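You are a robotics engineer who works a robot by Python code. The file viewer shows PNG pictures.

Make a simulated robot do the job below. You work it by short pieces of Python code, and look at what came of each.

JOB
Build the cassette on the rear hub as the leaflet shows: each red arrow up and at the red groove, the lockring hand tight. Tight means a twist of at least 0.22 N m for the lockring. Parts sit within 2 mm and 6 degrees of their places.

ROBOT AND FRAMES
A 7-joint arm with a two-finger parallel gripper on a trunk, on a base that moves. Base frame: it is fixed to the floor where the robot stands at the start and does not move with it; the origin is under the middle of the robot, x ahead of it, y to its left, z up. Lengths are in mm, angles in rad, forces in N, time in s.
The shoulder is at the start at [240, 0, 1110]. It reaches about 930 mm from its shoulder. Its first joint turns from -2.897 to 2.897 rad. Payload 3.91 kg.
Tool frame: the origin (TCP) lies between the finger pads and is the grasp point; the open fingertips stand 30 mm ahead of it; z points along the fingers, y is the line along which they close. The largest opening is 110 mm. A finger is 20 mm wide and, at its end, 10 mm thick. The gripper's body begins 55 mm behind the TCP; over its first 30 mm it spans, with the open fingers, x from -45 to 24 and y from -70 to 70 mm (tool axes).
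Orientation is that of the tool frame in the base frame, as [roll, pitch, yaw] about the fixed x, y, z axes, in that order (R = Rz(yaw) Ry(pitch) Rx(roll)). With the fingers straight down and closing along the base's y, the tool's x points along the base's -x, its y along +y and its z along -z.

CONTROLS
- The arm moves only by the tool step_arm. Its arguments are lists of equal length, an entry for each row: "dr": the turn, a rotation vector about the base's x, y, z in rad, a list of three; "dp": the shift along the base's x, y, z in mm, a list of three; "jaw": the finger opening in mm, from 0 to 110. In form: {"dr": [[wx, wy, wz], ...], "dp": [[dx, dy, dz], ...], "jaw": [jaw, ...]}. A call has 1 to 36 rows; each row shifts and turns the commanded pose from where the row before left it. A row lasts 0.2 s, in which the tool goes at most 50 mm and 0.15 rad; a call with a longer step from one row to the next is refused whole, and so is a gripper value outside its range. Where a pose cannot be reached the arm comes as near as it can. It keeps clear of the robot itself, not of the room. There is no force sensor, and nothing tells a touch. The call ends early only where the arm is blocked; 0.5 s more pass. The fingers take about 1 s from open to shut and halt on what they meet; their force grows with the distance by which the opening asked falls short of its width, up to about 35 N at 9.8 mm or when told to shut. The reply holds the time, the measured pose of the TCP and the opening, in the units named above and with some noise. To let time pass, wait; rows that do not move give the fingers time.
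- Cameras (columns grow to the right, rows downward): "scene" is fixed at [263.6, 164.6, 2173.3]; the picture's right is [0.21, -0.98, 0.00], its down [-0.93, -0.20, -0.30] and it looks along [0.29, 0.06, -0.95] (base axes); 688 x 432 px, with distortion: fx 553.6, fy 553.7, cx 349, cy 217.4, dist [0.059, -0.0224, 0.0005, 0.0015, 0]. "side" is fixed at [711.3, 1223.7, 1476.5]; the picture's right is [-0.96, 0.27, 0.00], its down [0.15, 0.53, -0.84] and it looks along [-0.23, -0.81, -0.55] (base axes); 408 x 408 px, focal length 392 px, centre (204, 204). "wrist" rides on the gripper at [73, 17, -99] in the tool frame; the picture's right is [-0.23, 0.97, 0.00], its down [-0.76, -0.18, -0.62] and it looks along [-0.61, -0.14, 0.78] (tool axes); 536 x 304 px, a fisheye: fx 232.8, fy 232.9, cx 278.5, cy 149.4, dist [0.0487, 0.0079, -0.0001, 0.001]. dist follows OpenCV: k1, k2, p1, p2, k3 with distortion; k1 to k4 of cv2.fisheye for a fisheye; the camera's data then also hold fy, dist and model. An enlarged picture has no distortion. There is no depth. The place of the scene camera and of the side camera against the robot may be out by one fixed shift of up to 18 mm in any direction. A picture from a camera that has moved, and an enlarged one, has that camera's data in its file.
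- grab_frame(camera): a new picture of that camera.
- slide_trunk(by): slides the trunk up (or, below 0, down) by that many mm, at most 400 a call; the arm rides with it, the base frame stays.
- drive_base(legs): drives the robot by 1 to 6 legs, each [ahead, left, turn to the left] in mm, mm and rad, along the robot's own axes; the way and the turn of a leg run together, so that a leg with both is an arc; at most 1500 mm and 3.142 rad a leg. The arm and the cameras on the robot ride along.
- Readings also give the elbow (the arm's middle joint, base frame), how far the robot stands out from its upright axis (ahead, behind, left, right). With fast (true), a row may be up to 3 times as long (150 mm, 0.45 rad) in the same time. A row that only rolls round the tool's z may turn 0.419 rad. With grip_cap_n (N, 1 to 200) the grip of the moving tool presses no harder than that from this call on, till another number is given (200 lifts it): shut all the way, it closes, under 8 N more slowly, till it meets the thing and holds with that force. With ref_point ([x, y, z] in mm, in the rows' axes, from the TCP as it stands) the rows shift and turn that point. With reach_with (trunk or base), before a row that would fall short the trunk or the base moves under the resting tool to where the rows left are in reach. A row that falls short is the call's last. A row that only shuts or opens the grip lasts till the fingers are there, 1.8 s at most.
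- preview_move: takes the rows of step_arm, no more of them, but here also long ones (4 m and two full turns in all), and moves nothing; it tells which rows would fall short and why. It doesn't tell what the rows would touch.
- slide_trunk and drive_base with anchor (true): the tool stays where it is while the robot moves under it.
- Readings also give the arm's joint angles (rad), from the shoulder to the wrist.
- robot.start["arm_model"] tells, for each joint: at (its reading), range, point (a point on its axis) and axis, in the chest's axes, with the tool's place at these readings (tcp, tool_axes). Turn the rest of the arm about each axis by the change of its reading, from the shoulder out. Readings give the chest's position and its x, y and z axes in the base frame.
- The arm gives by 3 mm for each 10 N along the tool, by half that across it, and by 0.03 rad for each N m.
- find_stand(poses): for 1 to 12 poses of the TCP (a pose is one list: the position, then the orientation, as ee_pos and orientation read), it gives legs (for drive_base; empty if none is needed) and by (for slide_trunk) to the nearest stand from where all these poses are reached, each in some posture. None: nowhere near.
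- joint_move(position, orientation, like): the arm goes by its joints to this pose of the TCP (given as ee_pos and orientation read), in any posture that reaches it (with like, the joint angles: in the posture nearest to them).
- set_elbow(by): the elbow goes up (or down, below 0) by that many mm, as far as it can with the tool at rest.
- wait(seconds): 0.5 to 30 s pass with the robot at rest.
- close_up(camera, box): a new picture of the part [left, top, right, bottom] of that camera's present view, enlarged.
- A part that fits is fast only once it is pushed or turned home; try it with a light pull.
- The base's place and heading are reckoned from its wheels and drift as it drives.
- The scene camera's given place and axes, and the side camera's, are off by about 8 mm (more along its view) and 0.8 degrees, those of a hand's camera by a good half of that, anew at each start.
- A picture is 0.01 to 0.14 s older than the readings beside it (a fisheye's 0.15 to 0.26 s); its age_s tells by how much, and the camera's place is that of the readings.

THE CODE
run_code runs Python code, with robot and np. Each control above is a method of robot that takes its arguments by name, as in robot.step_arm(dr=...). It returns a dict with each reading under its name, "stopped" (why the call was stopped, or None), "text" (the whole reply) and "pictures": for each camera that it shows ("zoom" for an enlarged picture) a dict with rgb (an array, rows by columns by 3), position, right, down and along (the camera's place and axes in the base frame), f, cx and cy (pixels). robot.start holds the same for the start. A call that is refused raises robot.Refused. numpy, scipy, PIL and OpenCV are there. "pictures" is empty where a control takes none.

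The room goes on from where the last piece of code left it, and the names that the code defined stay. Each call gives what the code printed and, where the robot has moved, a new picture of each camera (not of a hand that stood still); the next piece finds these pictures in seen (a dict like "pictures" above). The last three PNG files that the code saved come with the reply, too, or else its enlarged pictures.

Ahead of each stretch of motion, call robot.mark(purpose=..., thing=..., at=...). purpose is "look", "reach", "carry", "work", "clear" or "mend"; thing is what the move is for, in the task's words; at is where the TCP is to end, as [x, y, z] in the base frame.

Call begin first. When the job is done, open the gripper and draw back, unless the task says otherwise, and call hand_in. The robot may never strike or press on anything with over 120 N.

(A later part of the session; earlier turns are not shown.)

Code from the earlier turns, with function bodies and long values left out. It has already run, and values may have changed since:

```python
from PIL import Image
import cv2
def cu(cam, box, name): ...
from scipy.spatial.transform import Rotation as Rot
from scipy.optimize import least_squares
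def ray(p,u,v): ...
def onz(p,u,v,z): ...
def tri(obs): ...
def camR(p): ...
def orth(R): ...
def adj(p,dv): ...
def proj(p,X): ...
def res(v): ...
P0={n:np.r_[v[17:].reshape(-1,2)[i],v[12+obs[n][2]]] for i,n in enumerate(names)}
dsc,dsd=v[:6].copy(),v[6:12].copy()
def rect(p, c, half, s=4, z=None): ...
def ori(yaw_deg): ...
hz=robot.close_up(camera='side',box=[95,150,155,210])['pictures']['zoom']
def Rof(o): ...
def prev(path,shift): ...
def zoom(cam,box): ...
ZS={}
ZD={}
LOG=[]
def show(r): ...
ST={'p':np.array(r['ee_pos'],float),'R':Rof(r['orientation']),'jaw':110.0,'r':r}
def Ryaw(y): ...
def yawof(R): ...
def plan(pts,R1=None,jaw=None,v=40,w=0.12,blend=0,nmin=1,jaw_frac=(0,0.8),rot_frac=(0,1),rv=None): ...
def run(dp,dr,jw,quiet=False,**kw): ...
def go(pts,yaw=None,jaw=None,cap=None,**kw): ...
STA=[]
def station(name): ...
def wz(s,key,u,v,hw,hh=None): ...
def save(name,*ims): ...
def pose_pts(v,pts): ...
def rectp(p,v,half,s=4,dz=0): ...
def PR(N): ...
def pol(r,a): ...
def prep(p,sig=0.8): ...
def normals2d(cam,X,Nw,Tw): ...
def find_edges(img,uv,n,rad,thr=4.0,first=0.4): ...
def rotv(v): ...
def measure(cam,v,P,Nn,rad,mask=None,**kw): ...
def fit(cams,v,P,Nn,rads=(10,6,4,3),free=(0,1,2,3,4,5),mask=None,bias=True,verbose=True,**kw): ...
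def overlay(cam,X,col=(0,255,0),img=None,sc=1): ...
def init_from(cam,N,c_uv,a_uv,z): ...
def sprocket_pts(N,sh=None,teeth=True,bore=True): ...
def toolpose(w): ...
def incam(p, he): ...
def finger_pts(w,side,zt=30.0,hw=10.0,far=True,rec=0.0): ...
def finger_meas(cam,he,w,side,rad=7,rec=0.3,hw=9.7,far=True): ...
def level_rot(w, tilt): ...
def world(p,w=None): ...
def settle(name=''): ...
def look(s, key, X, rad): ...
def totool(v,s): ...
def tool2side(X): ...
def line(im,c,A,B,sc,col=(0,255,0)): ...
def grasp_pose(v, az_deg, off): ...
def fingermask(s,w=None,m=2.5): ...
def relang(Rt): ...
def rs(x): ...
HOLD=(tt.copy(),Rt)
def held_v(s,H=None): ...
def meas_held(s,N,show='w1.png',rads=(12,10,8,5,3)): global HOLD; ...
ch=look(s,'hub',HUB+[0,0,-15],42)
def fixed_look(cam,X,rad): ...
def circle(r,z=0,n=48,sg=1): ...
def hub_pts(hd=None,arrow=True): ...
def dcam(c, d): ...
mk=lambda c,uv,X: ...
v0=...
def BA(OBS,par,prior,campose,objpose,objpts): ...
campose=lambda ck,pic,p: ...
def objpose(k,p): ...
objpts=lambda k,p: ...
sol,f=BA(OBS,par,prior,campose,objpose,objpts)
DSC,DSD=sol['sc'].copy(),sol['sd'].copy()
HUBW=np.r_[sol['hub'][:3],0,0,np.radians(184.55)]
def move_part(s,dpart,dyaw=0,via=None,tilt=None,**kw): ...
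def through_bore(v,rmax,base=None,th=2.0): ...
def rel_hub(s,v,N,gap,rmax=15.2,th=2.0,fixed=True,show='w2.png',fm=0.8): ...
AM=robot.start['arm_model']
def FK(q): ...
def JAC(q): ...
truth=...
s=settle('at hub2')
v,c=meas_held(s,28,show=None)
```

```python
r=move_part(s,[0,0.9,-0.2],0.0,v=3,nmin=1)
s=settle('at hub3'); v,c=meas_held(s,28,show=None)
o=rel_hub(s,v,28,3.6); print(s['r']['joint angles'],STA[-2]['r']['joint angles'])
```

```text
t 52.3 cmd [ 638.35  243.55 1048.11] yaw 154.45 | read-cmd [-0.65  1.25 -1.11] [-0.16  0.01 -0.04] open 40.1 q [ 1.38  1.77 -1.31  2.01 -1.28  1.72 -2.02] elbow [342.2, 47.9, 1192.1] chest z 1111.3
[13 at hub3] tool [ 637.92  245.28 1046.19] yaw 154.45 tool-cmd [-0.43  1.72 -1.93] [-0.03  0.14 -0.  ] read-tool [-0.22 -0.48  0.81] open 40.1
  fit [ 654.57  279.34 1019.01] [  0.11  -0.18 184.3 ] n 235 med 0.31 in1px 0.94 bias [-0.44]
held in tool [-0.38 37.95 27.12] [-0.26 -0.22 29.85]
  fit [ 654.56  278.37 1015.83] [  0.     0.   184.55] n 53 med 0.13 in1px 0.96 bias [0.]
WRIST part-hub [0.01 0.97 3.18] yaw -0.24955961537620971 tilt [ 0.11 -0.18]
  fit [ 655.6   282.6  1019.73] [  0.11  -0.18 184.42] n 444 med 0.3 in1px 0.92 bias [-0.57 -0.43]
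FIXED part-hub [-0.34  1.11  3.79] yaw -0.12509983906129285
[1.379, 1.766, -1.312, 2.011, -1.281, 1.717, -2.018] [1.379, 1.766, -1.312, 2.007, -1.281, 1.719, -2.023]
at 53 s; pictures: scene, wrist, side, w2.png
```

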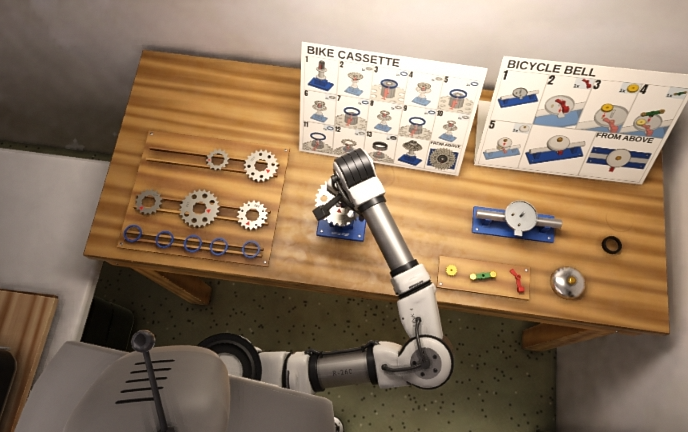

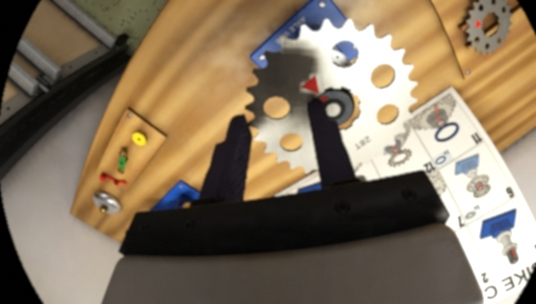

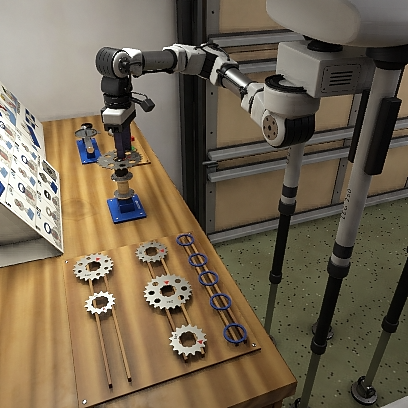

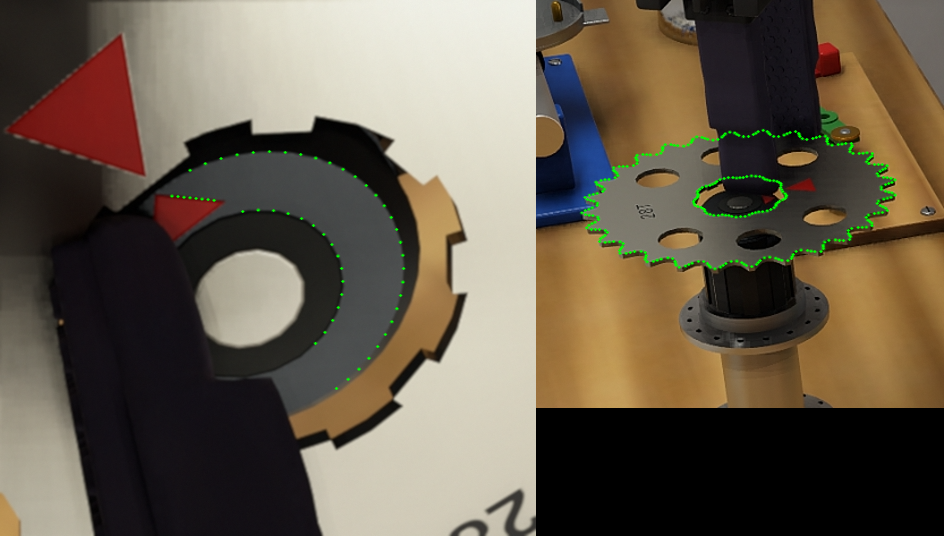

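```python
r=move_part(s,[0.1,-0.7,0],0.0,v=3,nmin=1)
s=settle('at hub4'); v,c=meas_held(s,28,show=None)
o=rel_hub(s,v,28,3.6); print(s['r']['joint angles'],STA[-2]['r']['joint angles'])
```

```text
t 53.2 cmd [ 638.45  242.85 1048.11] yaw 154.45 | read-cmd [-1.35  1.65 -1.51] [ 0.01 -0.07 -0.04] open 40.1 q [ 1.38  1.77 -1.31  2.01 -1.28  1.72 -2.02] elbow [339.0, 47.9, 1188.7] chest z 1111.3
[14 at hub4] tool [ 636.88  244.87 1046.78] yaw 154.40 tool-cmd [-1.57  2.01 -1.33] [ 0.05  0.08 -0.05] read-tool [ 0.02 -0.47 -0.18] open 40.1
  fit [ 653.57  278.95 1019.68] [  0.21  -0.22 184.27] n 236 med 0.32 in1px 0.94 bias [-0.44]
held in tool [-0.37 37.94 27.1 ] [-0.28 -0.2  29.87]
  fit [ 654.34  278.11 1016.47] [  0.     0.   184.55] n 53 med 0.14 in1px 1.0 bias [0.]
WRIST part-hub [-0.77  0.84  3.21] yaw -0.2769257767419214 tilt [ 0.21 -0.22]
  fit [ 654.87  282.48 1019.73] [  0.21  -0.22 184.41] n 436 med 0.3 in1px 0.94 bias [-0.55 -0.42]
FIXED part-hub [-1.07  0.99  3.79] yaw -0.1412159100114372
[1.381, 1.766, -1.311, 2.014, -1.281, 1.716, -2.018] [1.379, 1.766, -1.312, 2.011, -1.281, 1.717, -2.018]
at 54 s; pictures: scene, wrist, side, w2.png
```

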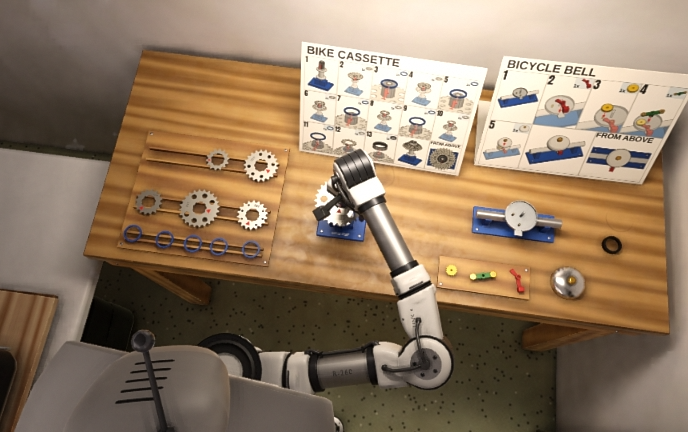

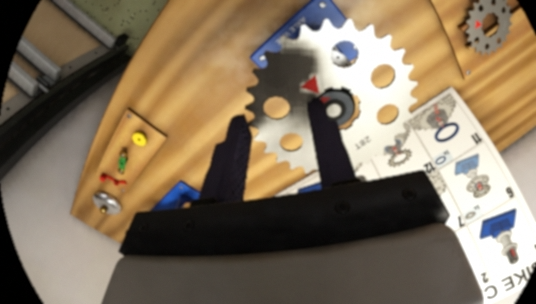

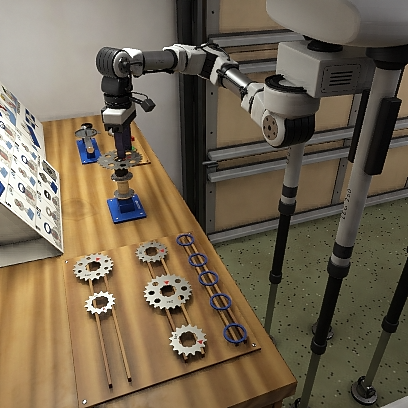

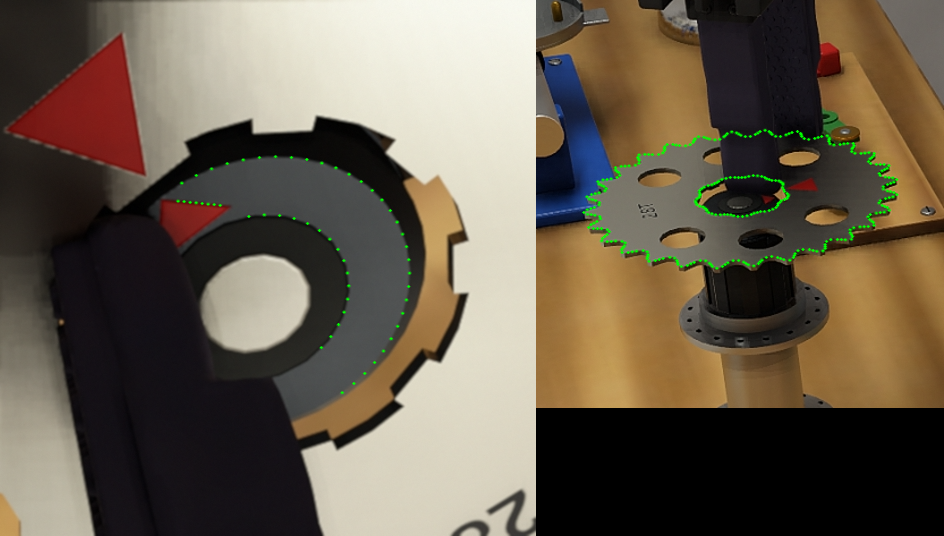

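```python
s=settle('still'); v,c=meas_held(s,28,show=None)
o=rel_hub(s,v,28,3.6,show=None); print(s['r']['joint angles'])
for L in LOG[-6:]: print(L['t'],L['joint angles'],FK(L['joint angles'])[0]+L['chest position']-L['cmd_p'])
for s_ in STA[9:]: print(s_['r']['t'],s_['r']['joint angles'],FK(s_['r']['joint angles'])[0]+s_['r']['chest position']-s_['cmd_p'],s_['r']['chest position'],s_['r']['robot x, y, heading'])
Image.fromarray(np.zeros((8,8,3),np.uint8)).save('n.png')
```

```text
[15 still] tool [ 636.79  244.87 1046.78] yaw 154.41 tool-cmd [-1.66  2.01 -1.33] [ 0.04  0.08 -0.04] read-tool [ 0.11 -0.47 -0.18] open 40.1
  fit [ 653.47  278.94 1019.69] [  0.2   -0.24 184.27] n 236 med 0.31 in1px 0.94 bias [-0.47]
held in tool [-0.37 37.94 27.09] [-0.28 -0.23 29.86]
  fit [ 654.24  278.11 1016.48] [  0.     0.   184.55] n 53 med 0.12 in1px 1.0 bias [0.]
WRIST part-hub [-0.77  0.83  3.21] yaw -0.2793495896441813 tilt [ 0.2  -0.24]
  fit [ 654.86  282.48 1019.72] [  0.2   -0.24 184.41] n 438 med 0.32 in1px 0.94 bias [-0.55 -0.43]
FIXED part-hub [-1.07  0.98  3.79] yaw -0.14118967642755648
[1.381, 1.766, -1.311, 2.014, -1.281, 1.716, -2.018]
46.5 [1.089, 1.791, -1.297, 1.876, -1.272, 1.758, -1.861] [ 0.4   3.18 -0.52]
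49.1 [1.377, 1.77, -1.307, 2.004, -1.278, 1.723, -2.033] [ 0.7   2.44 -2.1 ]
50.4 [1.377, 1.768, -1.312, 2.004, -1.281, 1.719, -2.025] [ 1.99  2.05 -0.92]
51.2 [1.381, 1.766, -1.312, 2.007, -1.283, 1.717, -2.023] [ 2.3   0.89 -0.95]
52.3 [1.379, 1.766, -1.312, 2.012, -1.281, 1.717, -2.018] [ 1.21  2.31 -1.23]
53.2 [1.381, 1.766, -1.311, 2.014, -1.281, 1.716, -2.018] [ 0.76  3.02 -1.07]
47.0 [1.087, 1.791, -1.299, 1.876, -1.272, 1.758, -1.861] [ 0.51  3.84 -1.25] [142.3, 387.8, 1111.4] [0.8, 384.7, -0.001]
49.6 [1.377, 1.77, -1.307, 2.002, -1.278, 1.723, -2.033] [ 1.21  1.96 -1.91] [142.3, 387.8, 1111.3] [0.8, 384.7, -0.001]
50.9 [1.377, 1.766, -1.314, 2.005, -1.281, 1.719, -2.025] [ 1.58  2.24 -2.17] [142.3, 387.8, 1111.3] [0.8, 384.7, -0.001]
51.7 [1.379, 1.766, -1.312, 2.007, -1.281, 1.719, -2.023] [ 2.02  1.75 -0.95] [142.3, 387.8, 1111.3] [0.8, 384.7, -0.001]
52.8 [1.379, 1.766, -1.312, 2.011, -1.281, 1.717, -2.018] [ 1.42  1.97 -1.13] [142.2, 387.7, 1111.3] [0.8, 384.7, -0.001]
53.7 [1.381, 1.766, -1.311, 2.014, -1.281, 1.716, -2.018] [ 0.76  2.92 -1.07] [142.3, 387.8, 1111.3] [0.8, 384.7, -0.001]
54.2 [1.381, 1.766, -1.311, 2.014, -1.281, 1.716, -2.018] [ 0.76  2.92 -1.07] [142.3, 387.8, 1111.3] [0.8, 384.7, -0.001]
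at 54 s; pictures: scene, wrist, side, n.png
```

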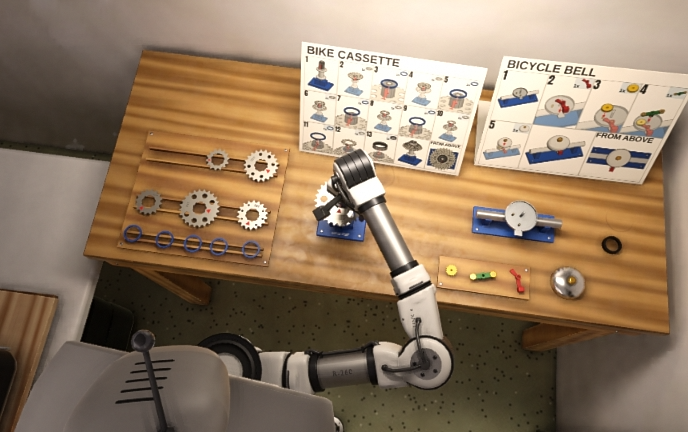

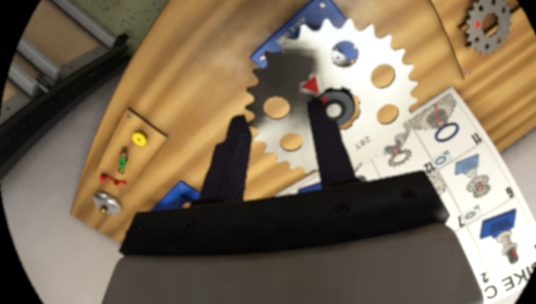

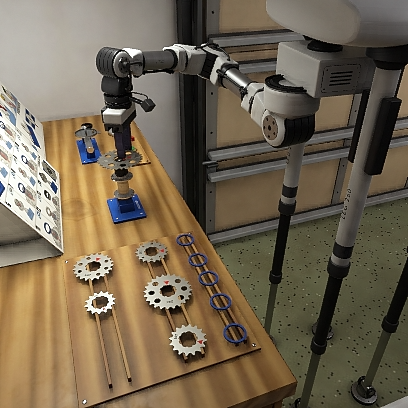

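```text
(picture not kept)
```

```python
r=move_part(s,[0.5,-0.5,-0.2],0.0,v=3,nmin=1)
s=settle('at hub5'); v,c=meas_held(s,28,show=None)
o=rel_hub(s,v,28,3.6)
d=o['w'][:3]-HUBW[:3]
if np.hypot(*d[:2])<0.75:
    r=run([[0,0,0]],[[0,0,0]],[58])
    s=settle('released')
    s['sc']=fixed_look('scene',HUBW[:3]-[0,0,20],72); s['sd']=fixed_look('side',HUBW[:3]-[0,0,20],72)
    c=look(s,'st',HUBW[:3]+[0,-4,-25],62); save('w3.png',c,s['sd'])
```

```text
t 54.7 cmd [ 638.95  242.35 1047.91] yaw 154.45 | read-cmd [0.35 0.25 0.09] [0.04 0.17 0.08] open 40.1 q [ 1.38  1.77 -1.31  2.01 -1.28  1.72 -2.02] elbow [341.9, 48.8, 1190.0] chest z 1111.3
[16 at hub5] tool [ 638.98  245.22 1046.61] yaw 154.63 tool-cmd [ 0.04  2.87 -1.3 ] [0.   0.19 0.18] read-tool [ 0.42 -2.62  1.39] open 40.1
  fit [ 655.48  279.39 1019.46] [  0.15  -0.1  184.49] n 237 med 0.32 in1px 0.96 bias [-0.41]
held in tool [-0.34 37.97 27.09] [-0.26 -0.19 29.86]
  fit [ 655.47  279.05 1016.2 ] [  0.     0.   184.55] n 49 med 0.14 in1px 1.0 bias [-0.]
WRIST part-hub [0.   0.33 3.26] yaw -0.06175764613247955 tilt [ 0.15 -0.1 ]
  fit [ 655.69  281.89 1019.75] [  0.15  -0.1  184.51] n 445 med 0.3 in1px 0.92 bias [-0.54 -0.46]
FIXED part-hub [-0.25  0.39  3.82] yaw -0.041478182656115
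t 56.0 cmd [ 638.95  242.35 1047.91] yaw 154.45 | read-cmd [0.45 0.25 0.09] [-0.01  0.07  0.08] open 58.3 q [ 1.38  1.77 -1.31  2.01 -1.28  1.72 -2.02] elbow [341.9, 48.8, 1190.0] chest z 1111.3
[17 released] tool [ 639.    245.22 1046.61] yaw 154.63 tool-cmd [ 0.05  2.87 -1.3 ] [0.   0.18 0.18] read-tool [ 0.4  -2.62  1.39] open 58.3
at 57 s; pictures: scene, wrist, side, w2.png, w3.png
```

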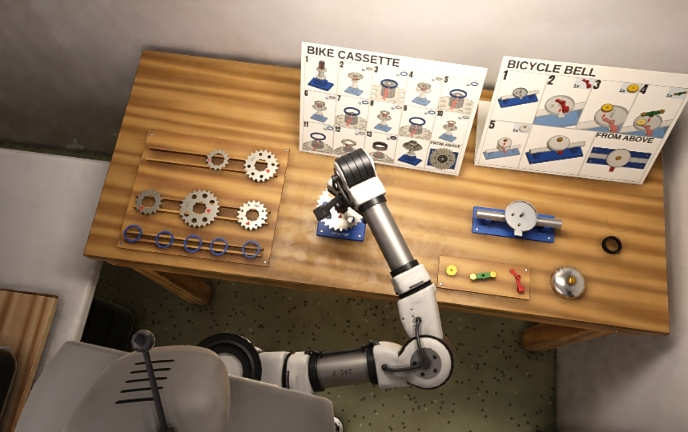

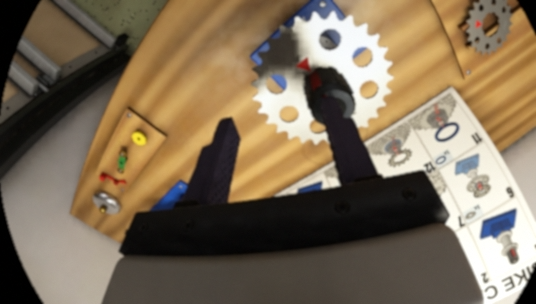

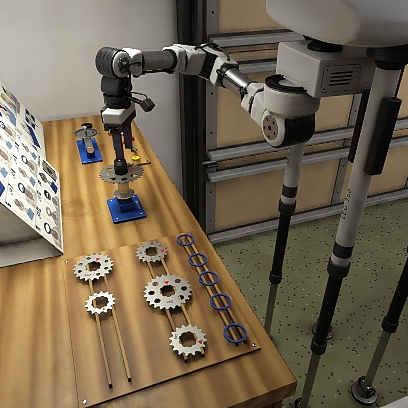

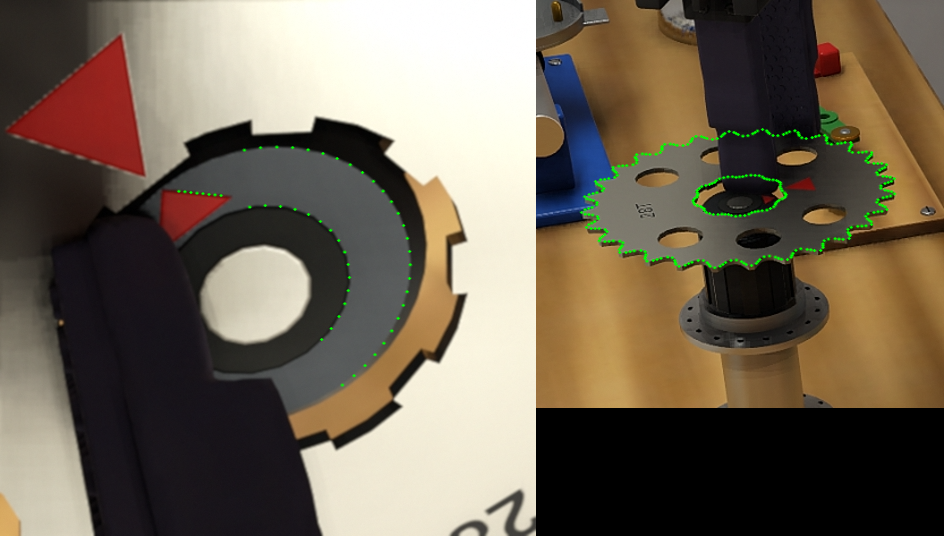

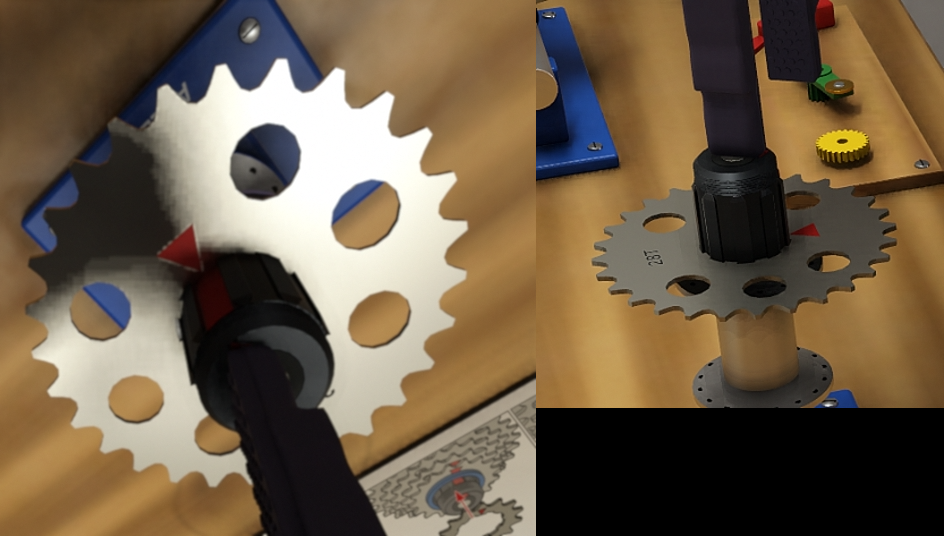

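```python
def hubmask(h,r=18.5):
    def mask(cam,uv,X):
        B=np.vstack([circle(r,0,24)[0]+[h[0],h[1],h[2]+1],circle(r,0,24)[0]+[h[0],h[1],X[:,2].mean()]])
        hull=cv2.convexHull(proj(cam,B).astype(np.float32))
        return np.array([cv2.pointPolygonTest(hull,(float(a),float(b)),False)<0 for a,b in uv])
    return mask
def both(*ms): return lambda cam,uv,X: np.all([m(cam,uv,X) for m in ms],0)
h=o['h']; Pt=sprocket_pts(28,bore=False); best=None
for dz in (-34,-37,-40):
    vv=fit([c],np.r_[h[:2],h[2]+dz,0,0,HUBW[5]],*Pt,rads=(12,10,8,5,3),mask=both(fingermask(s),hubmask(h)))
print('wrist seat',vv[:3]-h[:3],np.degrees(vv[5]-HUBW[5]))
cs=[adj(s['sc'],DSC),adj(s['sd'],DSD)]
w=fit(cs,np.r_[HUBW[:3]+vv[:3]-h[:3],vv[3:]],*Pt,rads=(3,2.5,2),free=(0,1,2,5),mask=hubmask(HUBW)); print('fixed seat',w[:3]-HUBW[:3],np.degrees(w[5]-HUBW[5]))
SEAT={'28':w.copy()}
# spacers
def ring_pts(ro,ri,n=64):
    A,B=circle(ro,0,n),circle(ri,0,n,-1); return np.vstack([A[0],B[0]]),np.vstack([A[1],B[1]])
SPW={}
for n in ['sp1','sp2','sp3','sp4','sp5']:
    cs=[adj(ZS[n],DSC),adj(ZD[n],DSD)]
    X=tri([(cs[0],*proj(adj(ZS[n],dsc),P0[n])[0]),(cs[1],*proj(adj(ZD[n],dsd),P0[n])[0])])[0]
    SPW[n]=fit(cs,np.r_[X,0,0,0],*ring_pts(21.45,17.6),rads=(3,2.5,2),free=(0,1,2),first=0.3)
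save('w1.png',rectp(adj(ZS['sp1'],DSC),SPW['sp1'],27,16),rectp(adj(ZD['sp1'],DSD),SPW['sp1'],27,16))
```

```text
fit [655.22 278.77 979.49] [ -0.16  -0.21 184.7 ] n 218 med 0.17 in1px 0.99 bias [-0.98]
  fit [655.22 278.77 979.49] [ -0.16  -0.21 184.7 ] n 218 med 0.17 in1px 0.99 bias [-0.98]
  fit [655.22 278.77 979.49] [ -0.16  -0.21 184.7 ] n 218 med 0.17 in1px 0.99 bias [-0.98]
wrist seat [ -0.26  -0.29 -36.72] 0.15209256170485497
  fit [655.76 281.17 979.2 ] [ -0.16  -0.21 184.72] n 366 med 0.28 in1px 0.91 bias [-0.53 -0.56]
fixed seat [ -0.18  -0.33 -36.74] 0.16542508897702585
  fit [513.36 776.18 880.95] [0. 0. 0.] n 257 med 0.16 in1px 0.98 bias [-0.08 -0.18]
  fit [514.83 695.64 880.93] [0. 0. 0.] n 258 med 0.16 in1px 0.98 bias [-0.07 -0.14]
  fit [519.22 625.1  880.96] [0. 0. 0.] n 258 med 0.17 in1px 0.98 bias [-0.09 -0.13]
  fit [525.13 561.17 880.92] [0. 0. 0.] n 258 med 0.15 in1px 0.99 bias [-0.12 -0.1 ]
  fit [535.27 482.66 880.95] [0. 0. 0.] n 258 med 0.15 in1px 1.0 bias [-0.15 -0.11]
at 57 s; pictures: w1.png
```

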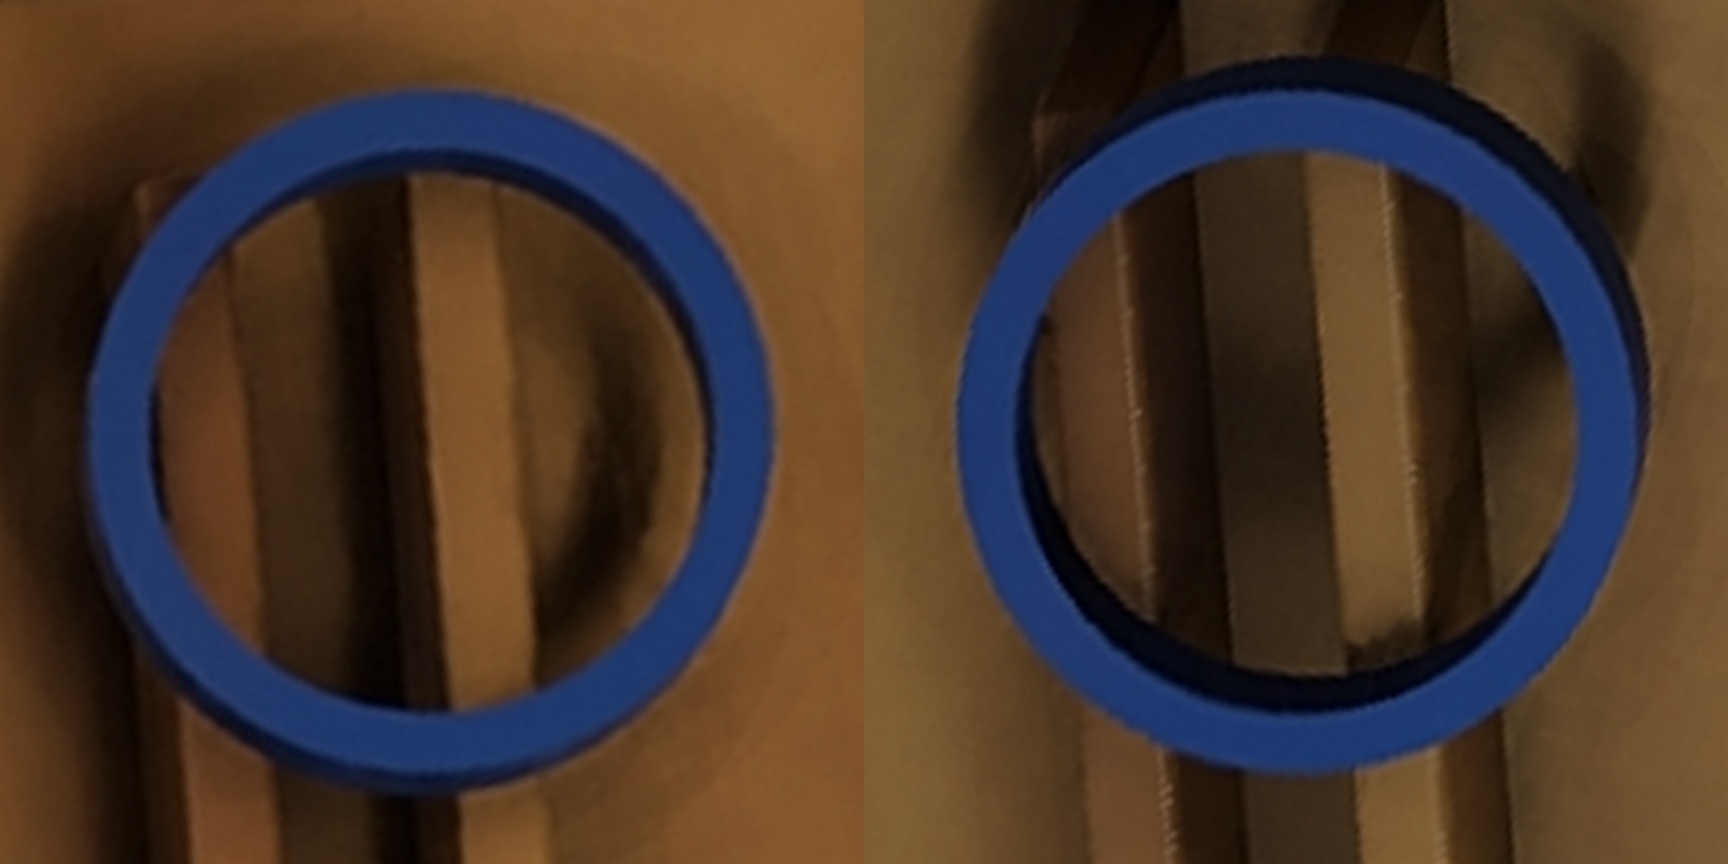

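```python
def meridian(c,h,x0,x1,z0,z1,sc=20):
    # picture resampled on the upright plane through the axis that faces the camera
    d=h[:3]-c['position']; e=np.array([d[1],-d[0],0]); e/=np.linalg.norm(e)
    xs=np.arange(x0,x1,1/sc); zs_=np.arange(z1,z0,-1/sc)
    X=h[:3]+xs[None,:,None]*e+zs_[:,None,None]*np.array([0,0,1.]); uv=proj(c,X.reshape(-1,3)).reshape(len(zs_),len(xs),2).astype(np.float32)-.5
    return cv2.remap(c['rgb'],uv[...,0],uv[...,1],cv2.INTER_CUBIC)
c=adj(hz,DSD); g=lambda im,p=0.5:(255*(im/255.)**p).astype(np.uint8)
sc=6; im=cv2.resize(g(c['rgb']),None,fx=sc,fy=sc,interpolation=cv2.INTER_CUBIC)
for r_,z_,col in [(13.7,0,(0,255,0)),(15.4,-3,(255,255,0)),(15.5,-10,(0,255,255)),(17.1,-12.5,(255,0,255)),(17.1,-38.5,(0,255,0)),(20,-38.5,(255,0,0))]:
    im=overlay(c,circle(r_,z_,90)[0]+HUBW[:3],col=col,img=im,sc=sc)
u,w_=(proj(c,HUBW[:3]-[0,0,20])[0]*sc).astype(int); save('w1.png',im[w_-500:w_+520,u-420:u+420])
c=dcam(ch,sol['w9']); sc=3; im=cv2.resize(g(c['rgb']),None,fx=sc,fy=sc,interpolation=cv2.INTER_CUBIC)
for r_,z_,col in [(13.7,0,(0,255,0)),(15.4,-3,(255,255,0)),(15.5,-10,(0,255,255)),(17.1,-12.5,(255,0,255)),(17.1,-38.5,(0,255,0)),(20,-38.5,(255,0,0))]:
    im=overlay(c,circle(r_,z_,90)[0]+HUBW[:3],col=col,img=im,sc=sc)
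save('w2.png',im[350:1350,350:1300])
```

```text
at 57 s; pictures: w1.png, w2.png
```

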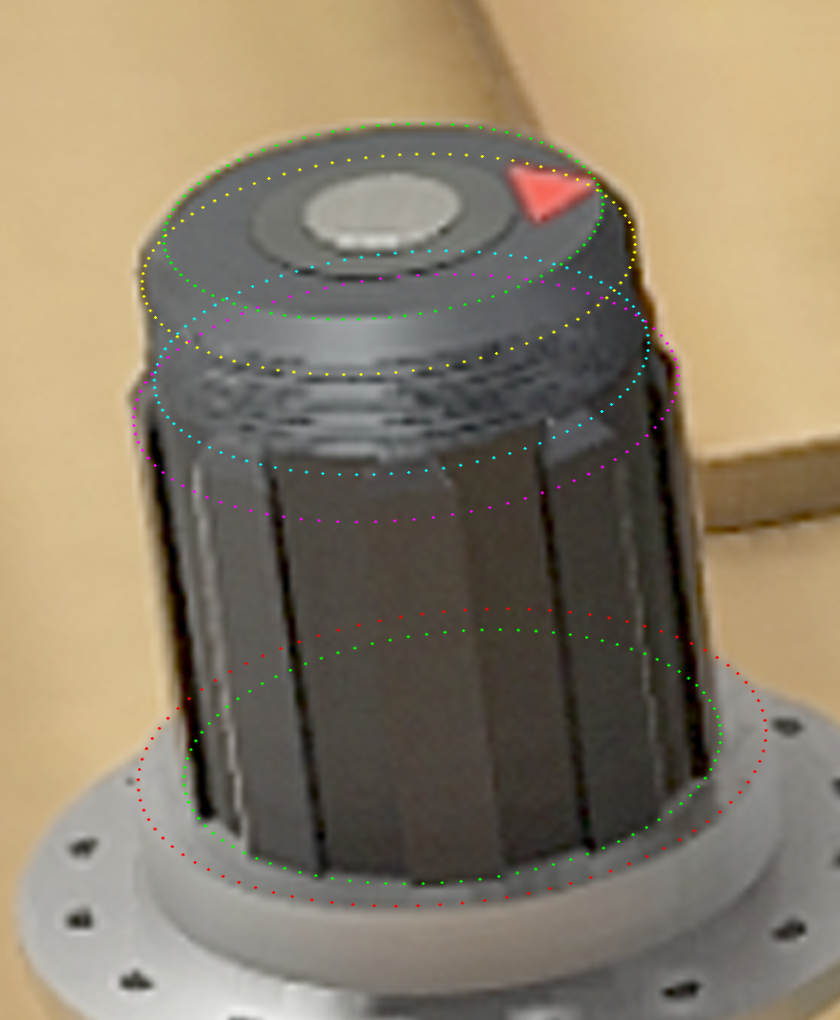

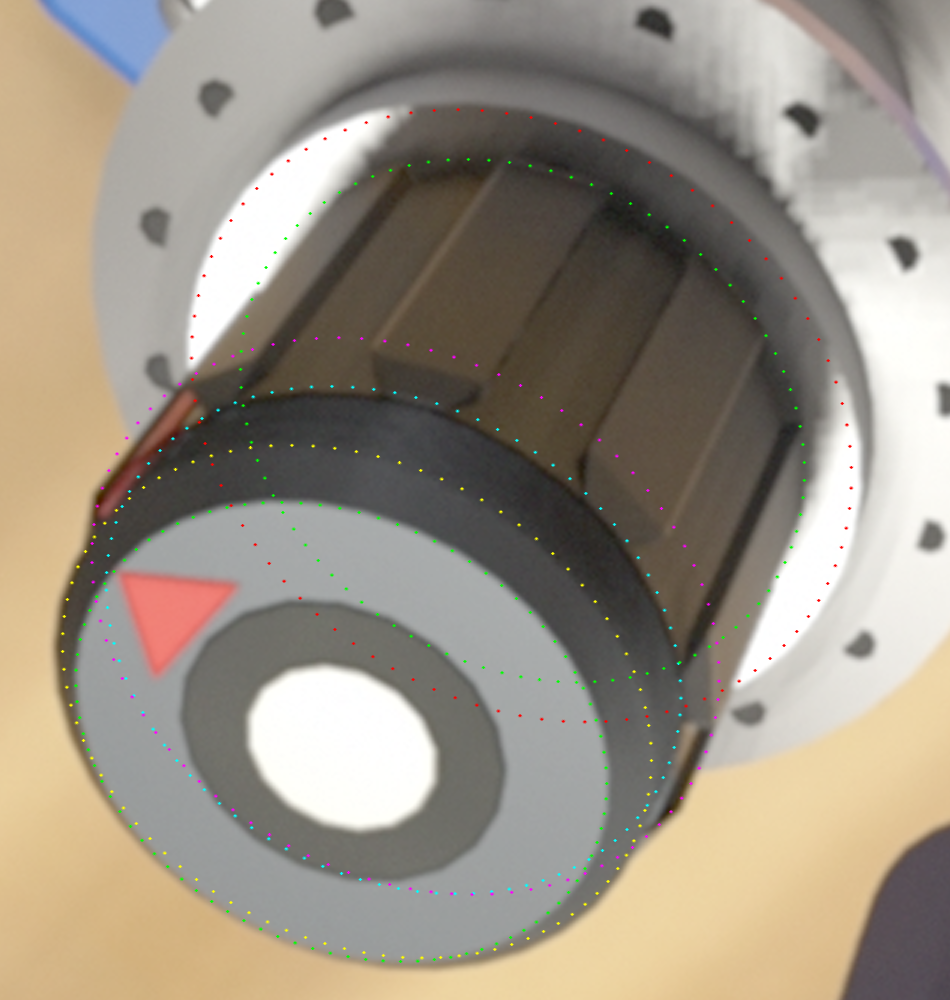

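```python
M=[]
for n in SPW:
    for c in (adj(ZS[n],DSC),adj(ZD[n],DSD)): M.append((c,SPW[n],*measure(c,SPW[n],*ring_pts(21.45,17.6),2,first=0.3)))
f=least_squares(lambda x:np.concatenate([((proj(c,pose_pts(v,ring_pts(*x)[0][ok]))-E[ok])*n[ok]).sum(1) for c,v,ok,E,n in M]),[21.45,17.6],loss='cauchy',f_scale=0.3); print(f.x)
RING=ring_pts(*f.x); RO,RI=f.x
EH=np.array([0.48,4.94,-1.4])   # true minus commanded near the hub
def Eoff(p):
    t=np.clip((750-p[1])/(750-330),0,1); return np.array([-0.5,1.9,0])*(1-t)+EH*t
def to_part(X,yaw,jaw,hover=9,lift=32):
    tgt=np.array(X)+[0,0,30+hover]; tgt=tgt-Eoff(tgt)
    p0=ST['p'].copy(); top=max(p0[2]+8,1016+30+lift-14)
    u=(tgt-p0)[:2]; u/=np.linalg.norm(u)
    pts=[np.r_[p0[:2],top],np.r_[p0[:2]+u*115,top],tgt+[0,0,35],tgt]
    return go(pts,yaw=yaw,jaw=jaw,v=40,w=0.14,blend=[15,45,25],rot_frac=(0.08,0.9),jaw_frac=(0.3,0.4))
robot.mark(purpose='reach',thing='first spacer',at=(SPW['sp5'][:3]+[0,0,25]).round().tolist())
r=to_part(SPW['sp5'][:3],94.7,58)
s=settle('pre sp5')
def meas_ring(s,v0,free=(0,1,2),rads=(30,22,14,8,5,3),show='w1.png',mask=None,key='ring'):
    c=look(s,key,v0[:3],28); mk=fingermask(s,m=1.5) if mask is None else mask
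    v=fit([c],v0,*RING,rads=rads[:-2],free=(0,1),mask=mk,verbose=False,first=0.3)
    v=fit([c],v,*RING,rads=rads[-3:],free=free,mask=mk,first=0.3,bias=False); tt,Rt=totool(v,s); print('ring in tool',tt,relang(Rt)[:2])
    X=pose_pts(v,RING[0])
    if show: save(show,overlay(c,X[mk(c,proj(c,X),X)]))
    return v,tt,Rt
v0=SPW['sp5'].copy(); v0[:3]=s['tp']+[0,0,-39]
v,tt,Rt=meas_ring(s,v0)
```

```text
[21.36 17.59]
Traceback (most recent call last):
  File "code50", line 17, in <module>
    r=to_part(SPW['sp5'][:3],94.7,58)
  File "code50", line 15, in to_part
    return go(pts,yaw=yaw,jaw=jaw,v=40,w=0.14,blend=[15,45,25],rot_frac=(0.08,0.9),jaw_frac=(0.3,0.4))
  File "code13", line 46, in go
    return run(*plan(pts,R1,jaw,**kw),**ex)
                ~~~~^^^^^^^^^^^^^^^^^
  File "code13", line 11, in plan
    if i<len(pts)-1 and blend>0:
                        ^^^^^^^
TypeError: '>' not supported between instances of 'list' and 'int'
at 57 s; pictures: none, as the robot has not moved
```

```python
def plan(pts,R1=None,jaw=None,v=40,w=0.12,blend=0,nmin=1,jaw_at=0.3,rot_frac=(0,1),rv=None,jaw_frac=None):
    if jaw_frac is not None: jaw_at=jaw_frac[0]
    pts=[ST['p']]+[np.array(p,float) for p in pts]
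    dense=[pts[0]]
    for i in range(1,len(pts)):
        a,b=pts[i-1],pts[i]
        bl=(blend[i-1] if hasattr(blend,'__len__') else blend) if i<len(pts)-1 else 0
        if bl>0:
            c=pts[i+1]; d=min(bl,0.5*np.linalg.norm(b-a),0.5*np.linalg.norm(c-b))
            p0=b+(a-b)/np.linalg.norm(a-b)*d; p2=b+(c-b)/np.linalg.norm(c-b)*d
            for t in np.linspace(0,1,12): dense.append((1-t)**2*p0+2*t*(1-t)*b+t*t*p2)
        else: dense.append(b)
    dense=np.array(dense); s=np.r_[0,np.cumsum(np.linalg.norm(np.diff(dense,axis=0),axis=1)+1e-9)]
    if rv is None: rv=np.zeros(3) if R1 is None else (R1*ST['R'].inv()).as_rotvec()
    L=s[-1]; ang=np.linalg.norm(rv); n=max(nmin,1)
    while True:
        k=np.arange(n)+0.5; ramp=min(3.0,n/2); wt=np.minimum(1,np.minimum(k,n-k)/ramp); u=np.r_[0,np.cumsum(wt)]/wt.sum()
        ur=np.clip((u-rot_frac[0])/(rot_frac[1]-rot_frac[0]),0,1)
        if np.max(np.diff(u))*L<=v and np.max(np.diff(ur))*ang<=w: break
        n+=1
    P=np.stack([np.interp(u*L,s,dense[:,i]) for i in range(3)],1)
    j1=ST['jaw'] if jaw is None else jaw
    return np.diff(P,axis=0),np.diff(ur)[:,None]*rv[None,:],np.where(u[1:]>=jaw_at,j1,ST['jaw'])
r=to_part(SPW['sp5'][:3],94.7,58)
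s=settle('pre sp5')
def meas_ring(s,v0,free=(0,1,2),rads=(30,22,14,8,5,3),show='w1.png',mask=None,key='ring'):
    c=look(s,key,v0[:3],28); mk=fingermask(s,m=1.5) if mask is None else mask
    v=fit([c],v0,*RING,rads=rads[:-2],free=(0,1),mask=mk,verbose=False,first=0.3)
    v=fit([c],v,*RING,rads=rads[-3:],free=free,mask=mk,first=0.3,bias=False); tt,Rt=totool(v,s); print('ring in tool',tt,relang(Rt)[:2])
    X=pose_pts(v,RING[0])
    if show: save(show,overlay(c,X[mk(c,proj(c,X),X)]))
    return v,tt,Rt
v0=SPW['sp5'].copy(); v0[:3]=s['tp']+[0,0,-39]
v,tt,Rt=meas_ring(s,v0)
```

```text
t 59.5 cmd [535.15 478.82 920.84] yaw 94.70 | read-cmd [-1.55  1.88 -1.74] [ 0.1   0.21 -0.28] open 58.3 q [ 0.92  1.85 -1.63  2.46 -1.43  1.32 -0.14] elbow [481.0, 132.9, 1210.7] chest z 1111.4
[18 pre sp5] tool [534.51 479.09 919.45] yaw 94.63 tool-cmd [-0.64  0.26 -1.4 ] [ 0.14  0.16 -0.07] read-tool [-1.01  1.61 -0.15] open 58.3
  fit [534.37 478.85 880.93] [0. 0. 0.] n 129 med 0.41 in1px 0.94 bias [-0.]
ring in tool [-0.33 -0.06 38.52] [-0.15 -0.15]
at 60 s; pictures: scene, wrist, side, w1.png
```

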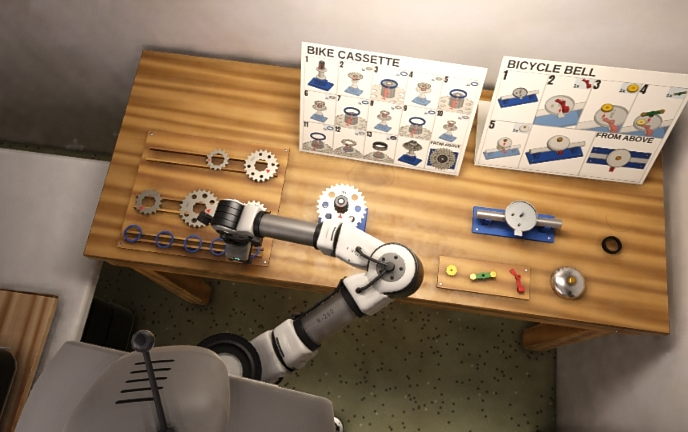

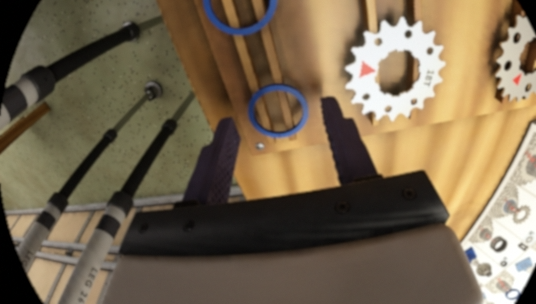

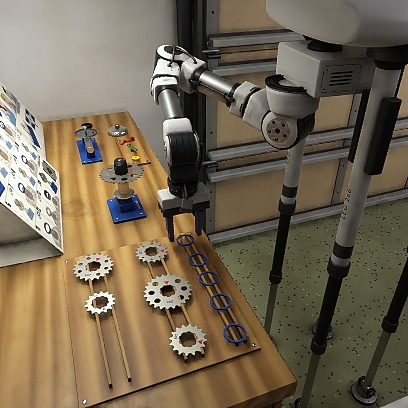

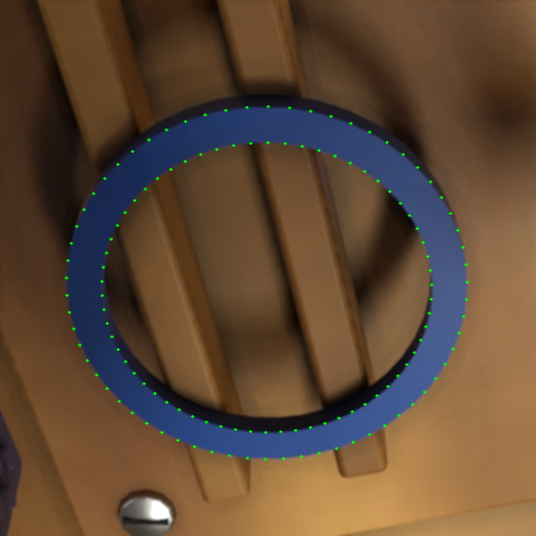

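```python
def take(s,tt,zt,jaw,cap,dyaw=0,off=(0,0)):
    d=s['R'].apply(tt-np.array([off[0],off[1],zt]))
    go(ST['p']+d,yaw=Rot.from_euler('z',dyaw,degrees=True)*ST['R'],v=7,nmin=3,quiet=True)
    return run([[0,0,0]],[[0,0,0]],[jaw],grip_cap_n=cap)
def to_hub(yaw,gap):
    R1=Ryaw(yaw); tgt=HUBW[:3]+[0,0,gap]-R1.apply(HOLD[0])-EH
    p0=ST['p'].copy(); top=1016+30+24; u=(p0-tgt)[:2]; u/=np.linalg.norm(u)
    pts=[p0+[0,0,45],np.r_[tgt[:2]+u*125,top],np.r_[tgt[:2],top],tgt]
    return go(pts,yaw=R1,v=36,w=0.13,blend=[22,45,14],rot_frac=(0.08,0.9))
r=take(s,tt,25.0,37,15)
HOLD=(np.array([0,0,25.0]),Rt)
if 39.5<r['opening']<43:
    robot.mark(purpose='carry',thing='first spacer',at=[656,281,1037])
    r=to_hub(94.7,8)
    s=settle('hub sp5')
    v0=np.r_[s['tp']+s['R'].apply(HOLD[0]),0,0,0]
    v,tt,Rt=meas_ring(s,v0,free=(0,1,2,3,4))
```

```text
Traceback (most recent call last):
  File "code52", line 11, in <module>
    r=take(s,tt,25.0,37,15)
  File "code52", line 4, in take
    go(ST['p']+d,yaw=Rot.from_euler('z',dyaw,degrees=True)*ST['R'],v=7,nmin=3,quiet=True)
    ~~^^^^^^^^^^^^^^^^^^^^^^^^^^^^^^^^^^^^^^^^^^^^^^^^^^^^^^^^^^^^^^^^^^^^^^^^^^^^^^^^^^^
  File "code13", line 46, in go
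    return run(*plan(pts,R1,jaw,**kw),**ex)
                ~~~~^^^^^^^^^^^^^^^^^
TypeError: plan() got an unexpected keyword argument 'quiet'
at 60 s; pictures: none, as the robot has not moved
```

```python
def go(pts,yaw=None,jaw=None,cap=None,quiet=False,**kw):
    if np.ndim(pts)==1: pts=[pts]
    R1=None if yaw is None else (Ryaw(yaw) if np.isscalar(yaw) else yaw)
    ex={} if cap is None else {'grip_cap_n':cap}
    return run(*plan(pts,R1,jaw,**kw),quiet=quiet,**ex)
r=take(s,tt,25.0,37,15)
HOLD=(np.array([0,0,25.0]),Rt)
if 39.5<r['opening']<43:
    robot.mark(purpose='carry',thing='first spacer',at=[656,281,1037])
    r=to_hub(94.7,8)
    s=settle('hub sp5')
    v0=np.r_[s['tp']+s['R'].apply(HOLD[0]),0,0,0]
    v,tt,Rt=meas_ring(s,v0,free=(0,1,2,3,4))
```

```text
t 62.7 cmd [535.07 478.52 907.32] yaw 94.70 | read-cmd [-0.17  1.98 -0.02] [ 0.1   0.21 -0.16] open 42.2 q [ 0.91  1.84 -1.67  2.46 -1.47  1.3  -0.13] elbow [479.0, 132.6, 1202.4] chest z 1111.4
t 65.6 cmd [ 655.46  276.56 1050.33] yaw 94.70 | read-cmd [-0.86  2.84  0.57] [ 0.1   0.21 -0.16] open 42.2 q [ 1.29  1.83 -1.35  1.99 -1.24  1.66 -0.92] elbow [370.4, 65.1, 1213.4] chest z 1111.4
[19 hub sp5] tool [ 654.05  279.78 1051.37] yaw 94.69 tool-cmd [-1.41  3.23  1.04] [ 0.2   0.18 -0.01] read-tool [ 0.35 -0.28 -0.07] open 42.2
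  fit [ 653.96  280.41 1025.03] [ 0.43 -1.19  0.  ] n 107 med 0.23 in1px 0.93 bias [-0.]
ring in tool [ 0.53  0.04 26.34] [-1.38  0.11]
at 66 s; pictures: scene, wrist, side, w1.png
```

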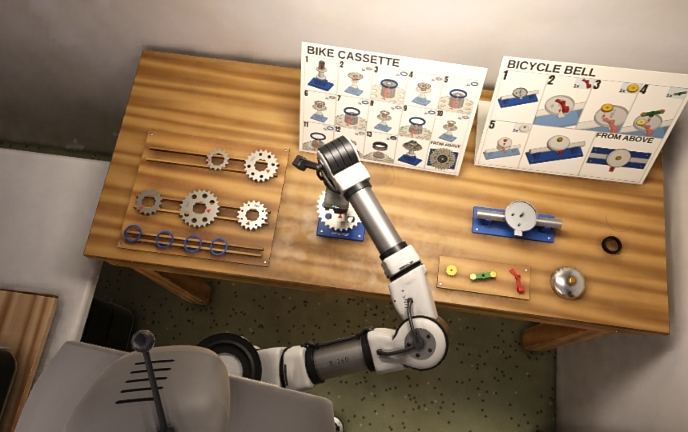

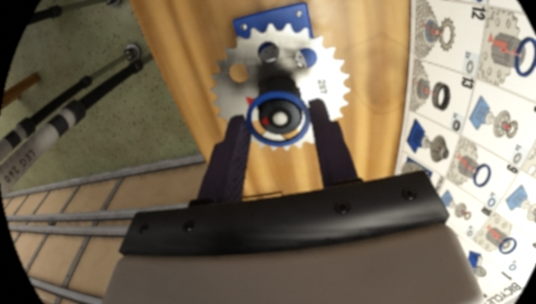

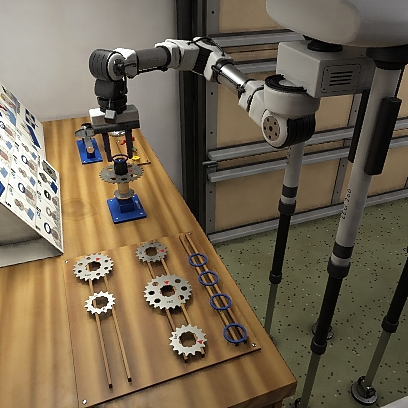

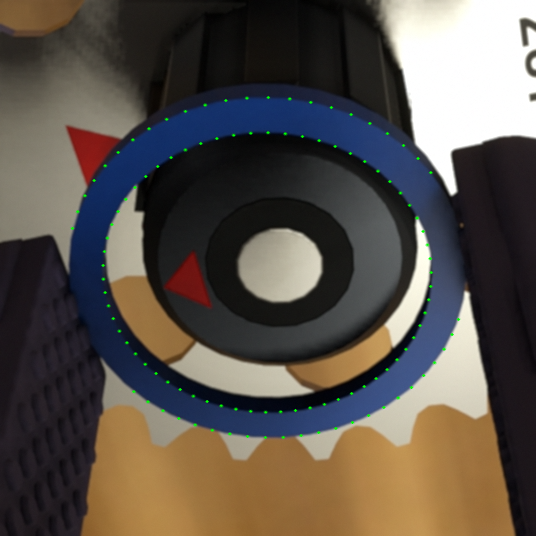

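```python
HOLD=(tt,Rt)
def outside(v,r,th=3.2):  # not hidden by a held disc of radius r
    tb=through_bore(v,r,None,0); tb2=through_bore(np.r_[v[:2],v[2]-th,v[3:]],r,None,0)
    return lambda cam,uv,X: ~tb(cam,uv,X)&~tb2(cam,uv,X)
def hub_in_wrist(s,v,gap,ro,ri,th,use28=True,show='w2.png',topvis=True):
    """hub top pose in this station's frame; v: held part"""
    h=np.r_[v[:2],v[2]-gap,0,0,HUBW[5]]; ims=[]; rel28=SEAT['28'][:3]-HUBW[:3]
    fm=fingermask(s,m=1.5); z28=None
    if use28:
        c=look(s,'28',h[:3]+rel28,63); mk=both(fm,outside(v,ro+1,th),hubmask(h),STACKMASK(h))
        P=sprocket_pts(28,bore=False); w=np.r_[h[:3]+rel28,0,0,SEAT['28'][5]]
        w=fit([c],w,*P,rads=(14,10,8),free=(0,1,2,5),mask=mk,verbose=False); w=fit([c],w,*P,rads=(5,3),mask=mk)
        h[:3]=w[:3]-rel28; print('  by 28T: part-hub',v[:3]-h[:3],'yaw of 28T',np.degrees(w[5]-SEAT['28'][5])); X=pose_pts(w,P[0]); ims.append(overlay(c,X[mk(c,proj(c,X),X)]))
        s['w28']=w
    if topvis:
        cb=look(s,'bore',np.r_[v[:2],h[2]+gap/2],23+abs(gap)/4); mk=through_bore(v,ri-0.6,fm,th)
        h2=fit([cb],h,*hub_pts(),rads=(8,5,4) if use28 else (24,16,10,6,4),free=(0,1),mask=mk,bias=False,thr=2,first=0.6,verbose=False)
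        h3=fit([cb],h2,*hub_pts(),rads=(4,4),free=(0,1,2),mask=mk,bias=False,thr=2,first=0.6,verbose=False)
        print('  by top: part-hub',v[:3]-h2[:3],'free z',v[:3]-h3[:3]); h=h2 if use28 else h3
        X=pose_pts(h,hub_pts()[0]); ims.append(overlay(cb,X[mk(cb,proj(cb,X),X)]))
    if show: save(show,*ims)
    return h
STACKMASK=lambda h:(lambda cam,uv,X:np.ones(len(X),bool))
h=hub_in_wrist(s,v,8.5,RO,RI,3.1)
s['sd']=fixed_look('side',HUBW[:3],40); cs=adj(s['sd'],DSD)
w=fit([cs],np.r_[HUBW[:3]+v[:3]-h[:3],v[3:]],*RING,rads=(3,2,2),free=(0,2,3,4),first=0.3); print('side part-hub',w[:3]-HUBW[:3])
save('w3.png',overlay(cs,pose_pts(w,RING[0]),sc=2))
```

```text
fit [654.84 277.78 981.11] [ -0.18  -0.   184.7 ] n 189 med 0.15 in1px 0.99 bias [-1.19]
  by 28T: part-hub [-1.06  2.31  7.19] yaw of 28T -0.011073652905809923
  by top: part-hub [-1.06  2.19  7.19] free z [-1.02  2.48  7.71]
  fit [ 654.88  283.69 1023.42] [ 0.2  -1.34  0.  ] n 122 med 0.09 in1px 0.95 bias [-0.05]
side part-hub [-1.05  2.19  7.49]
at 66 s; pictures: w2.png, w3.png
```

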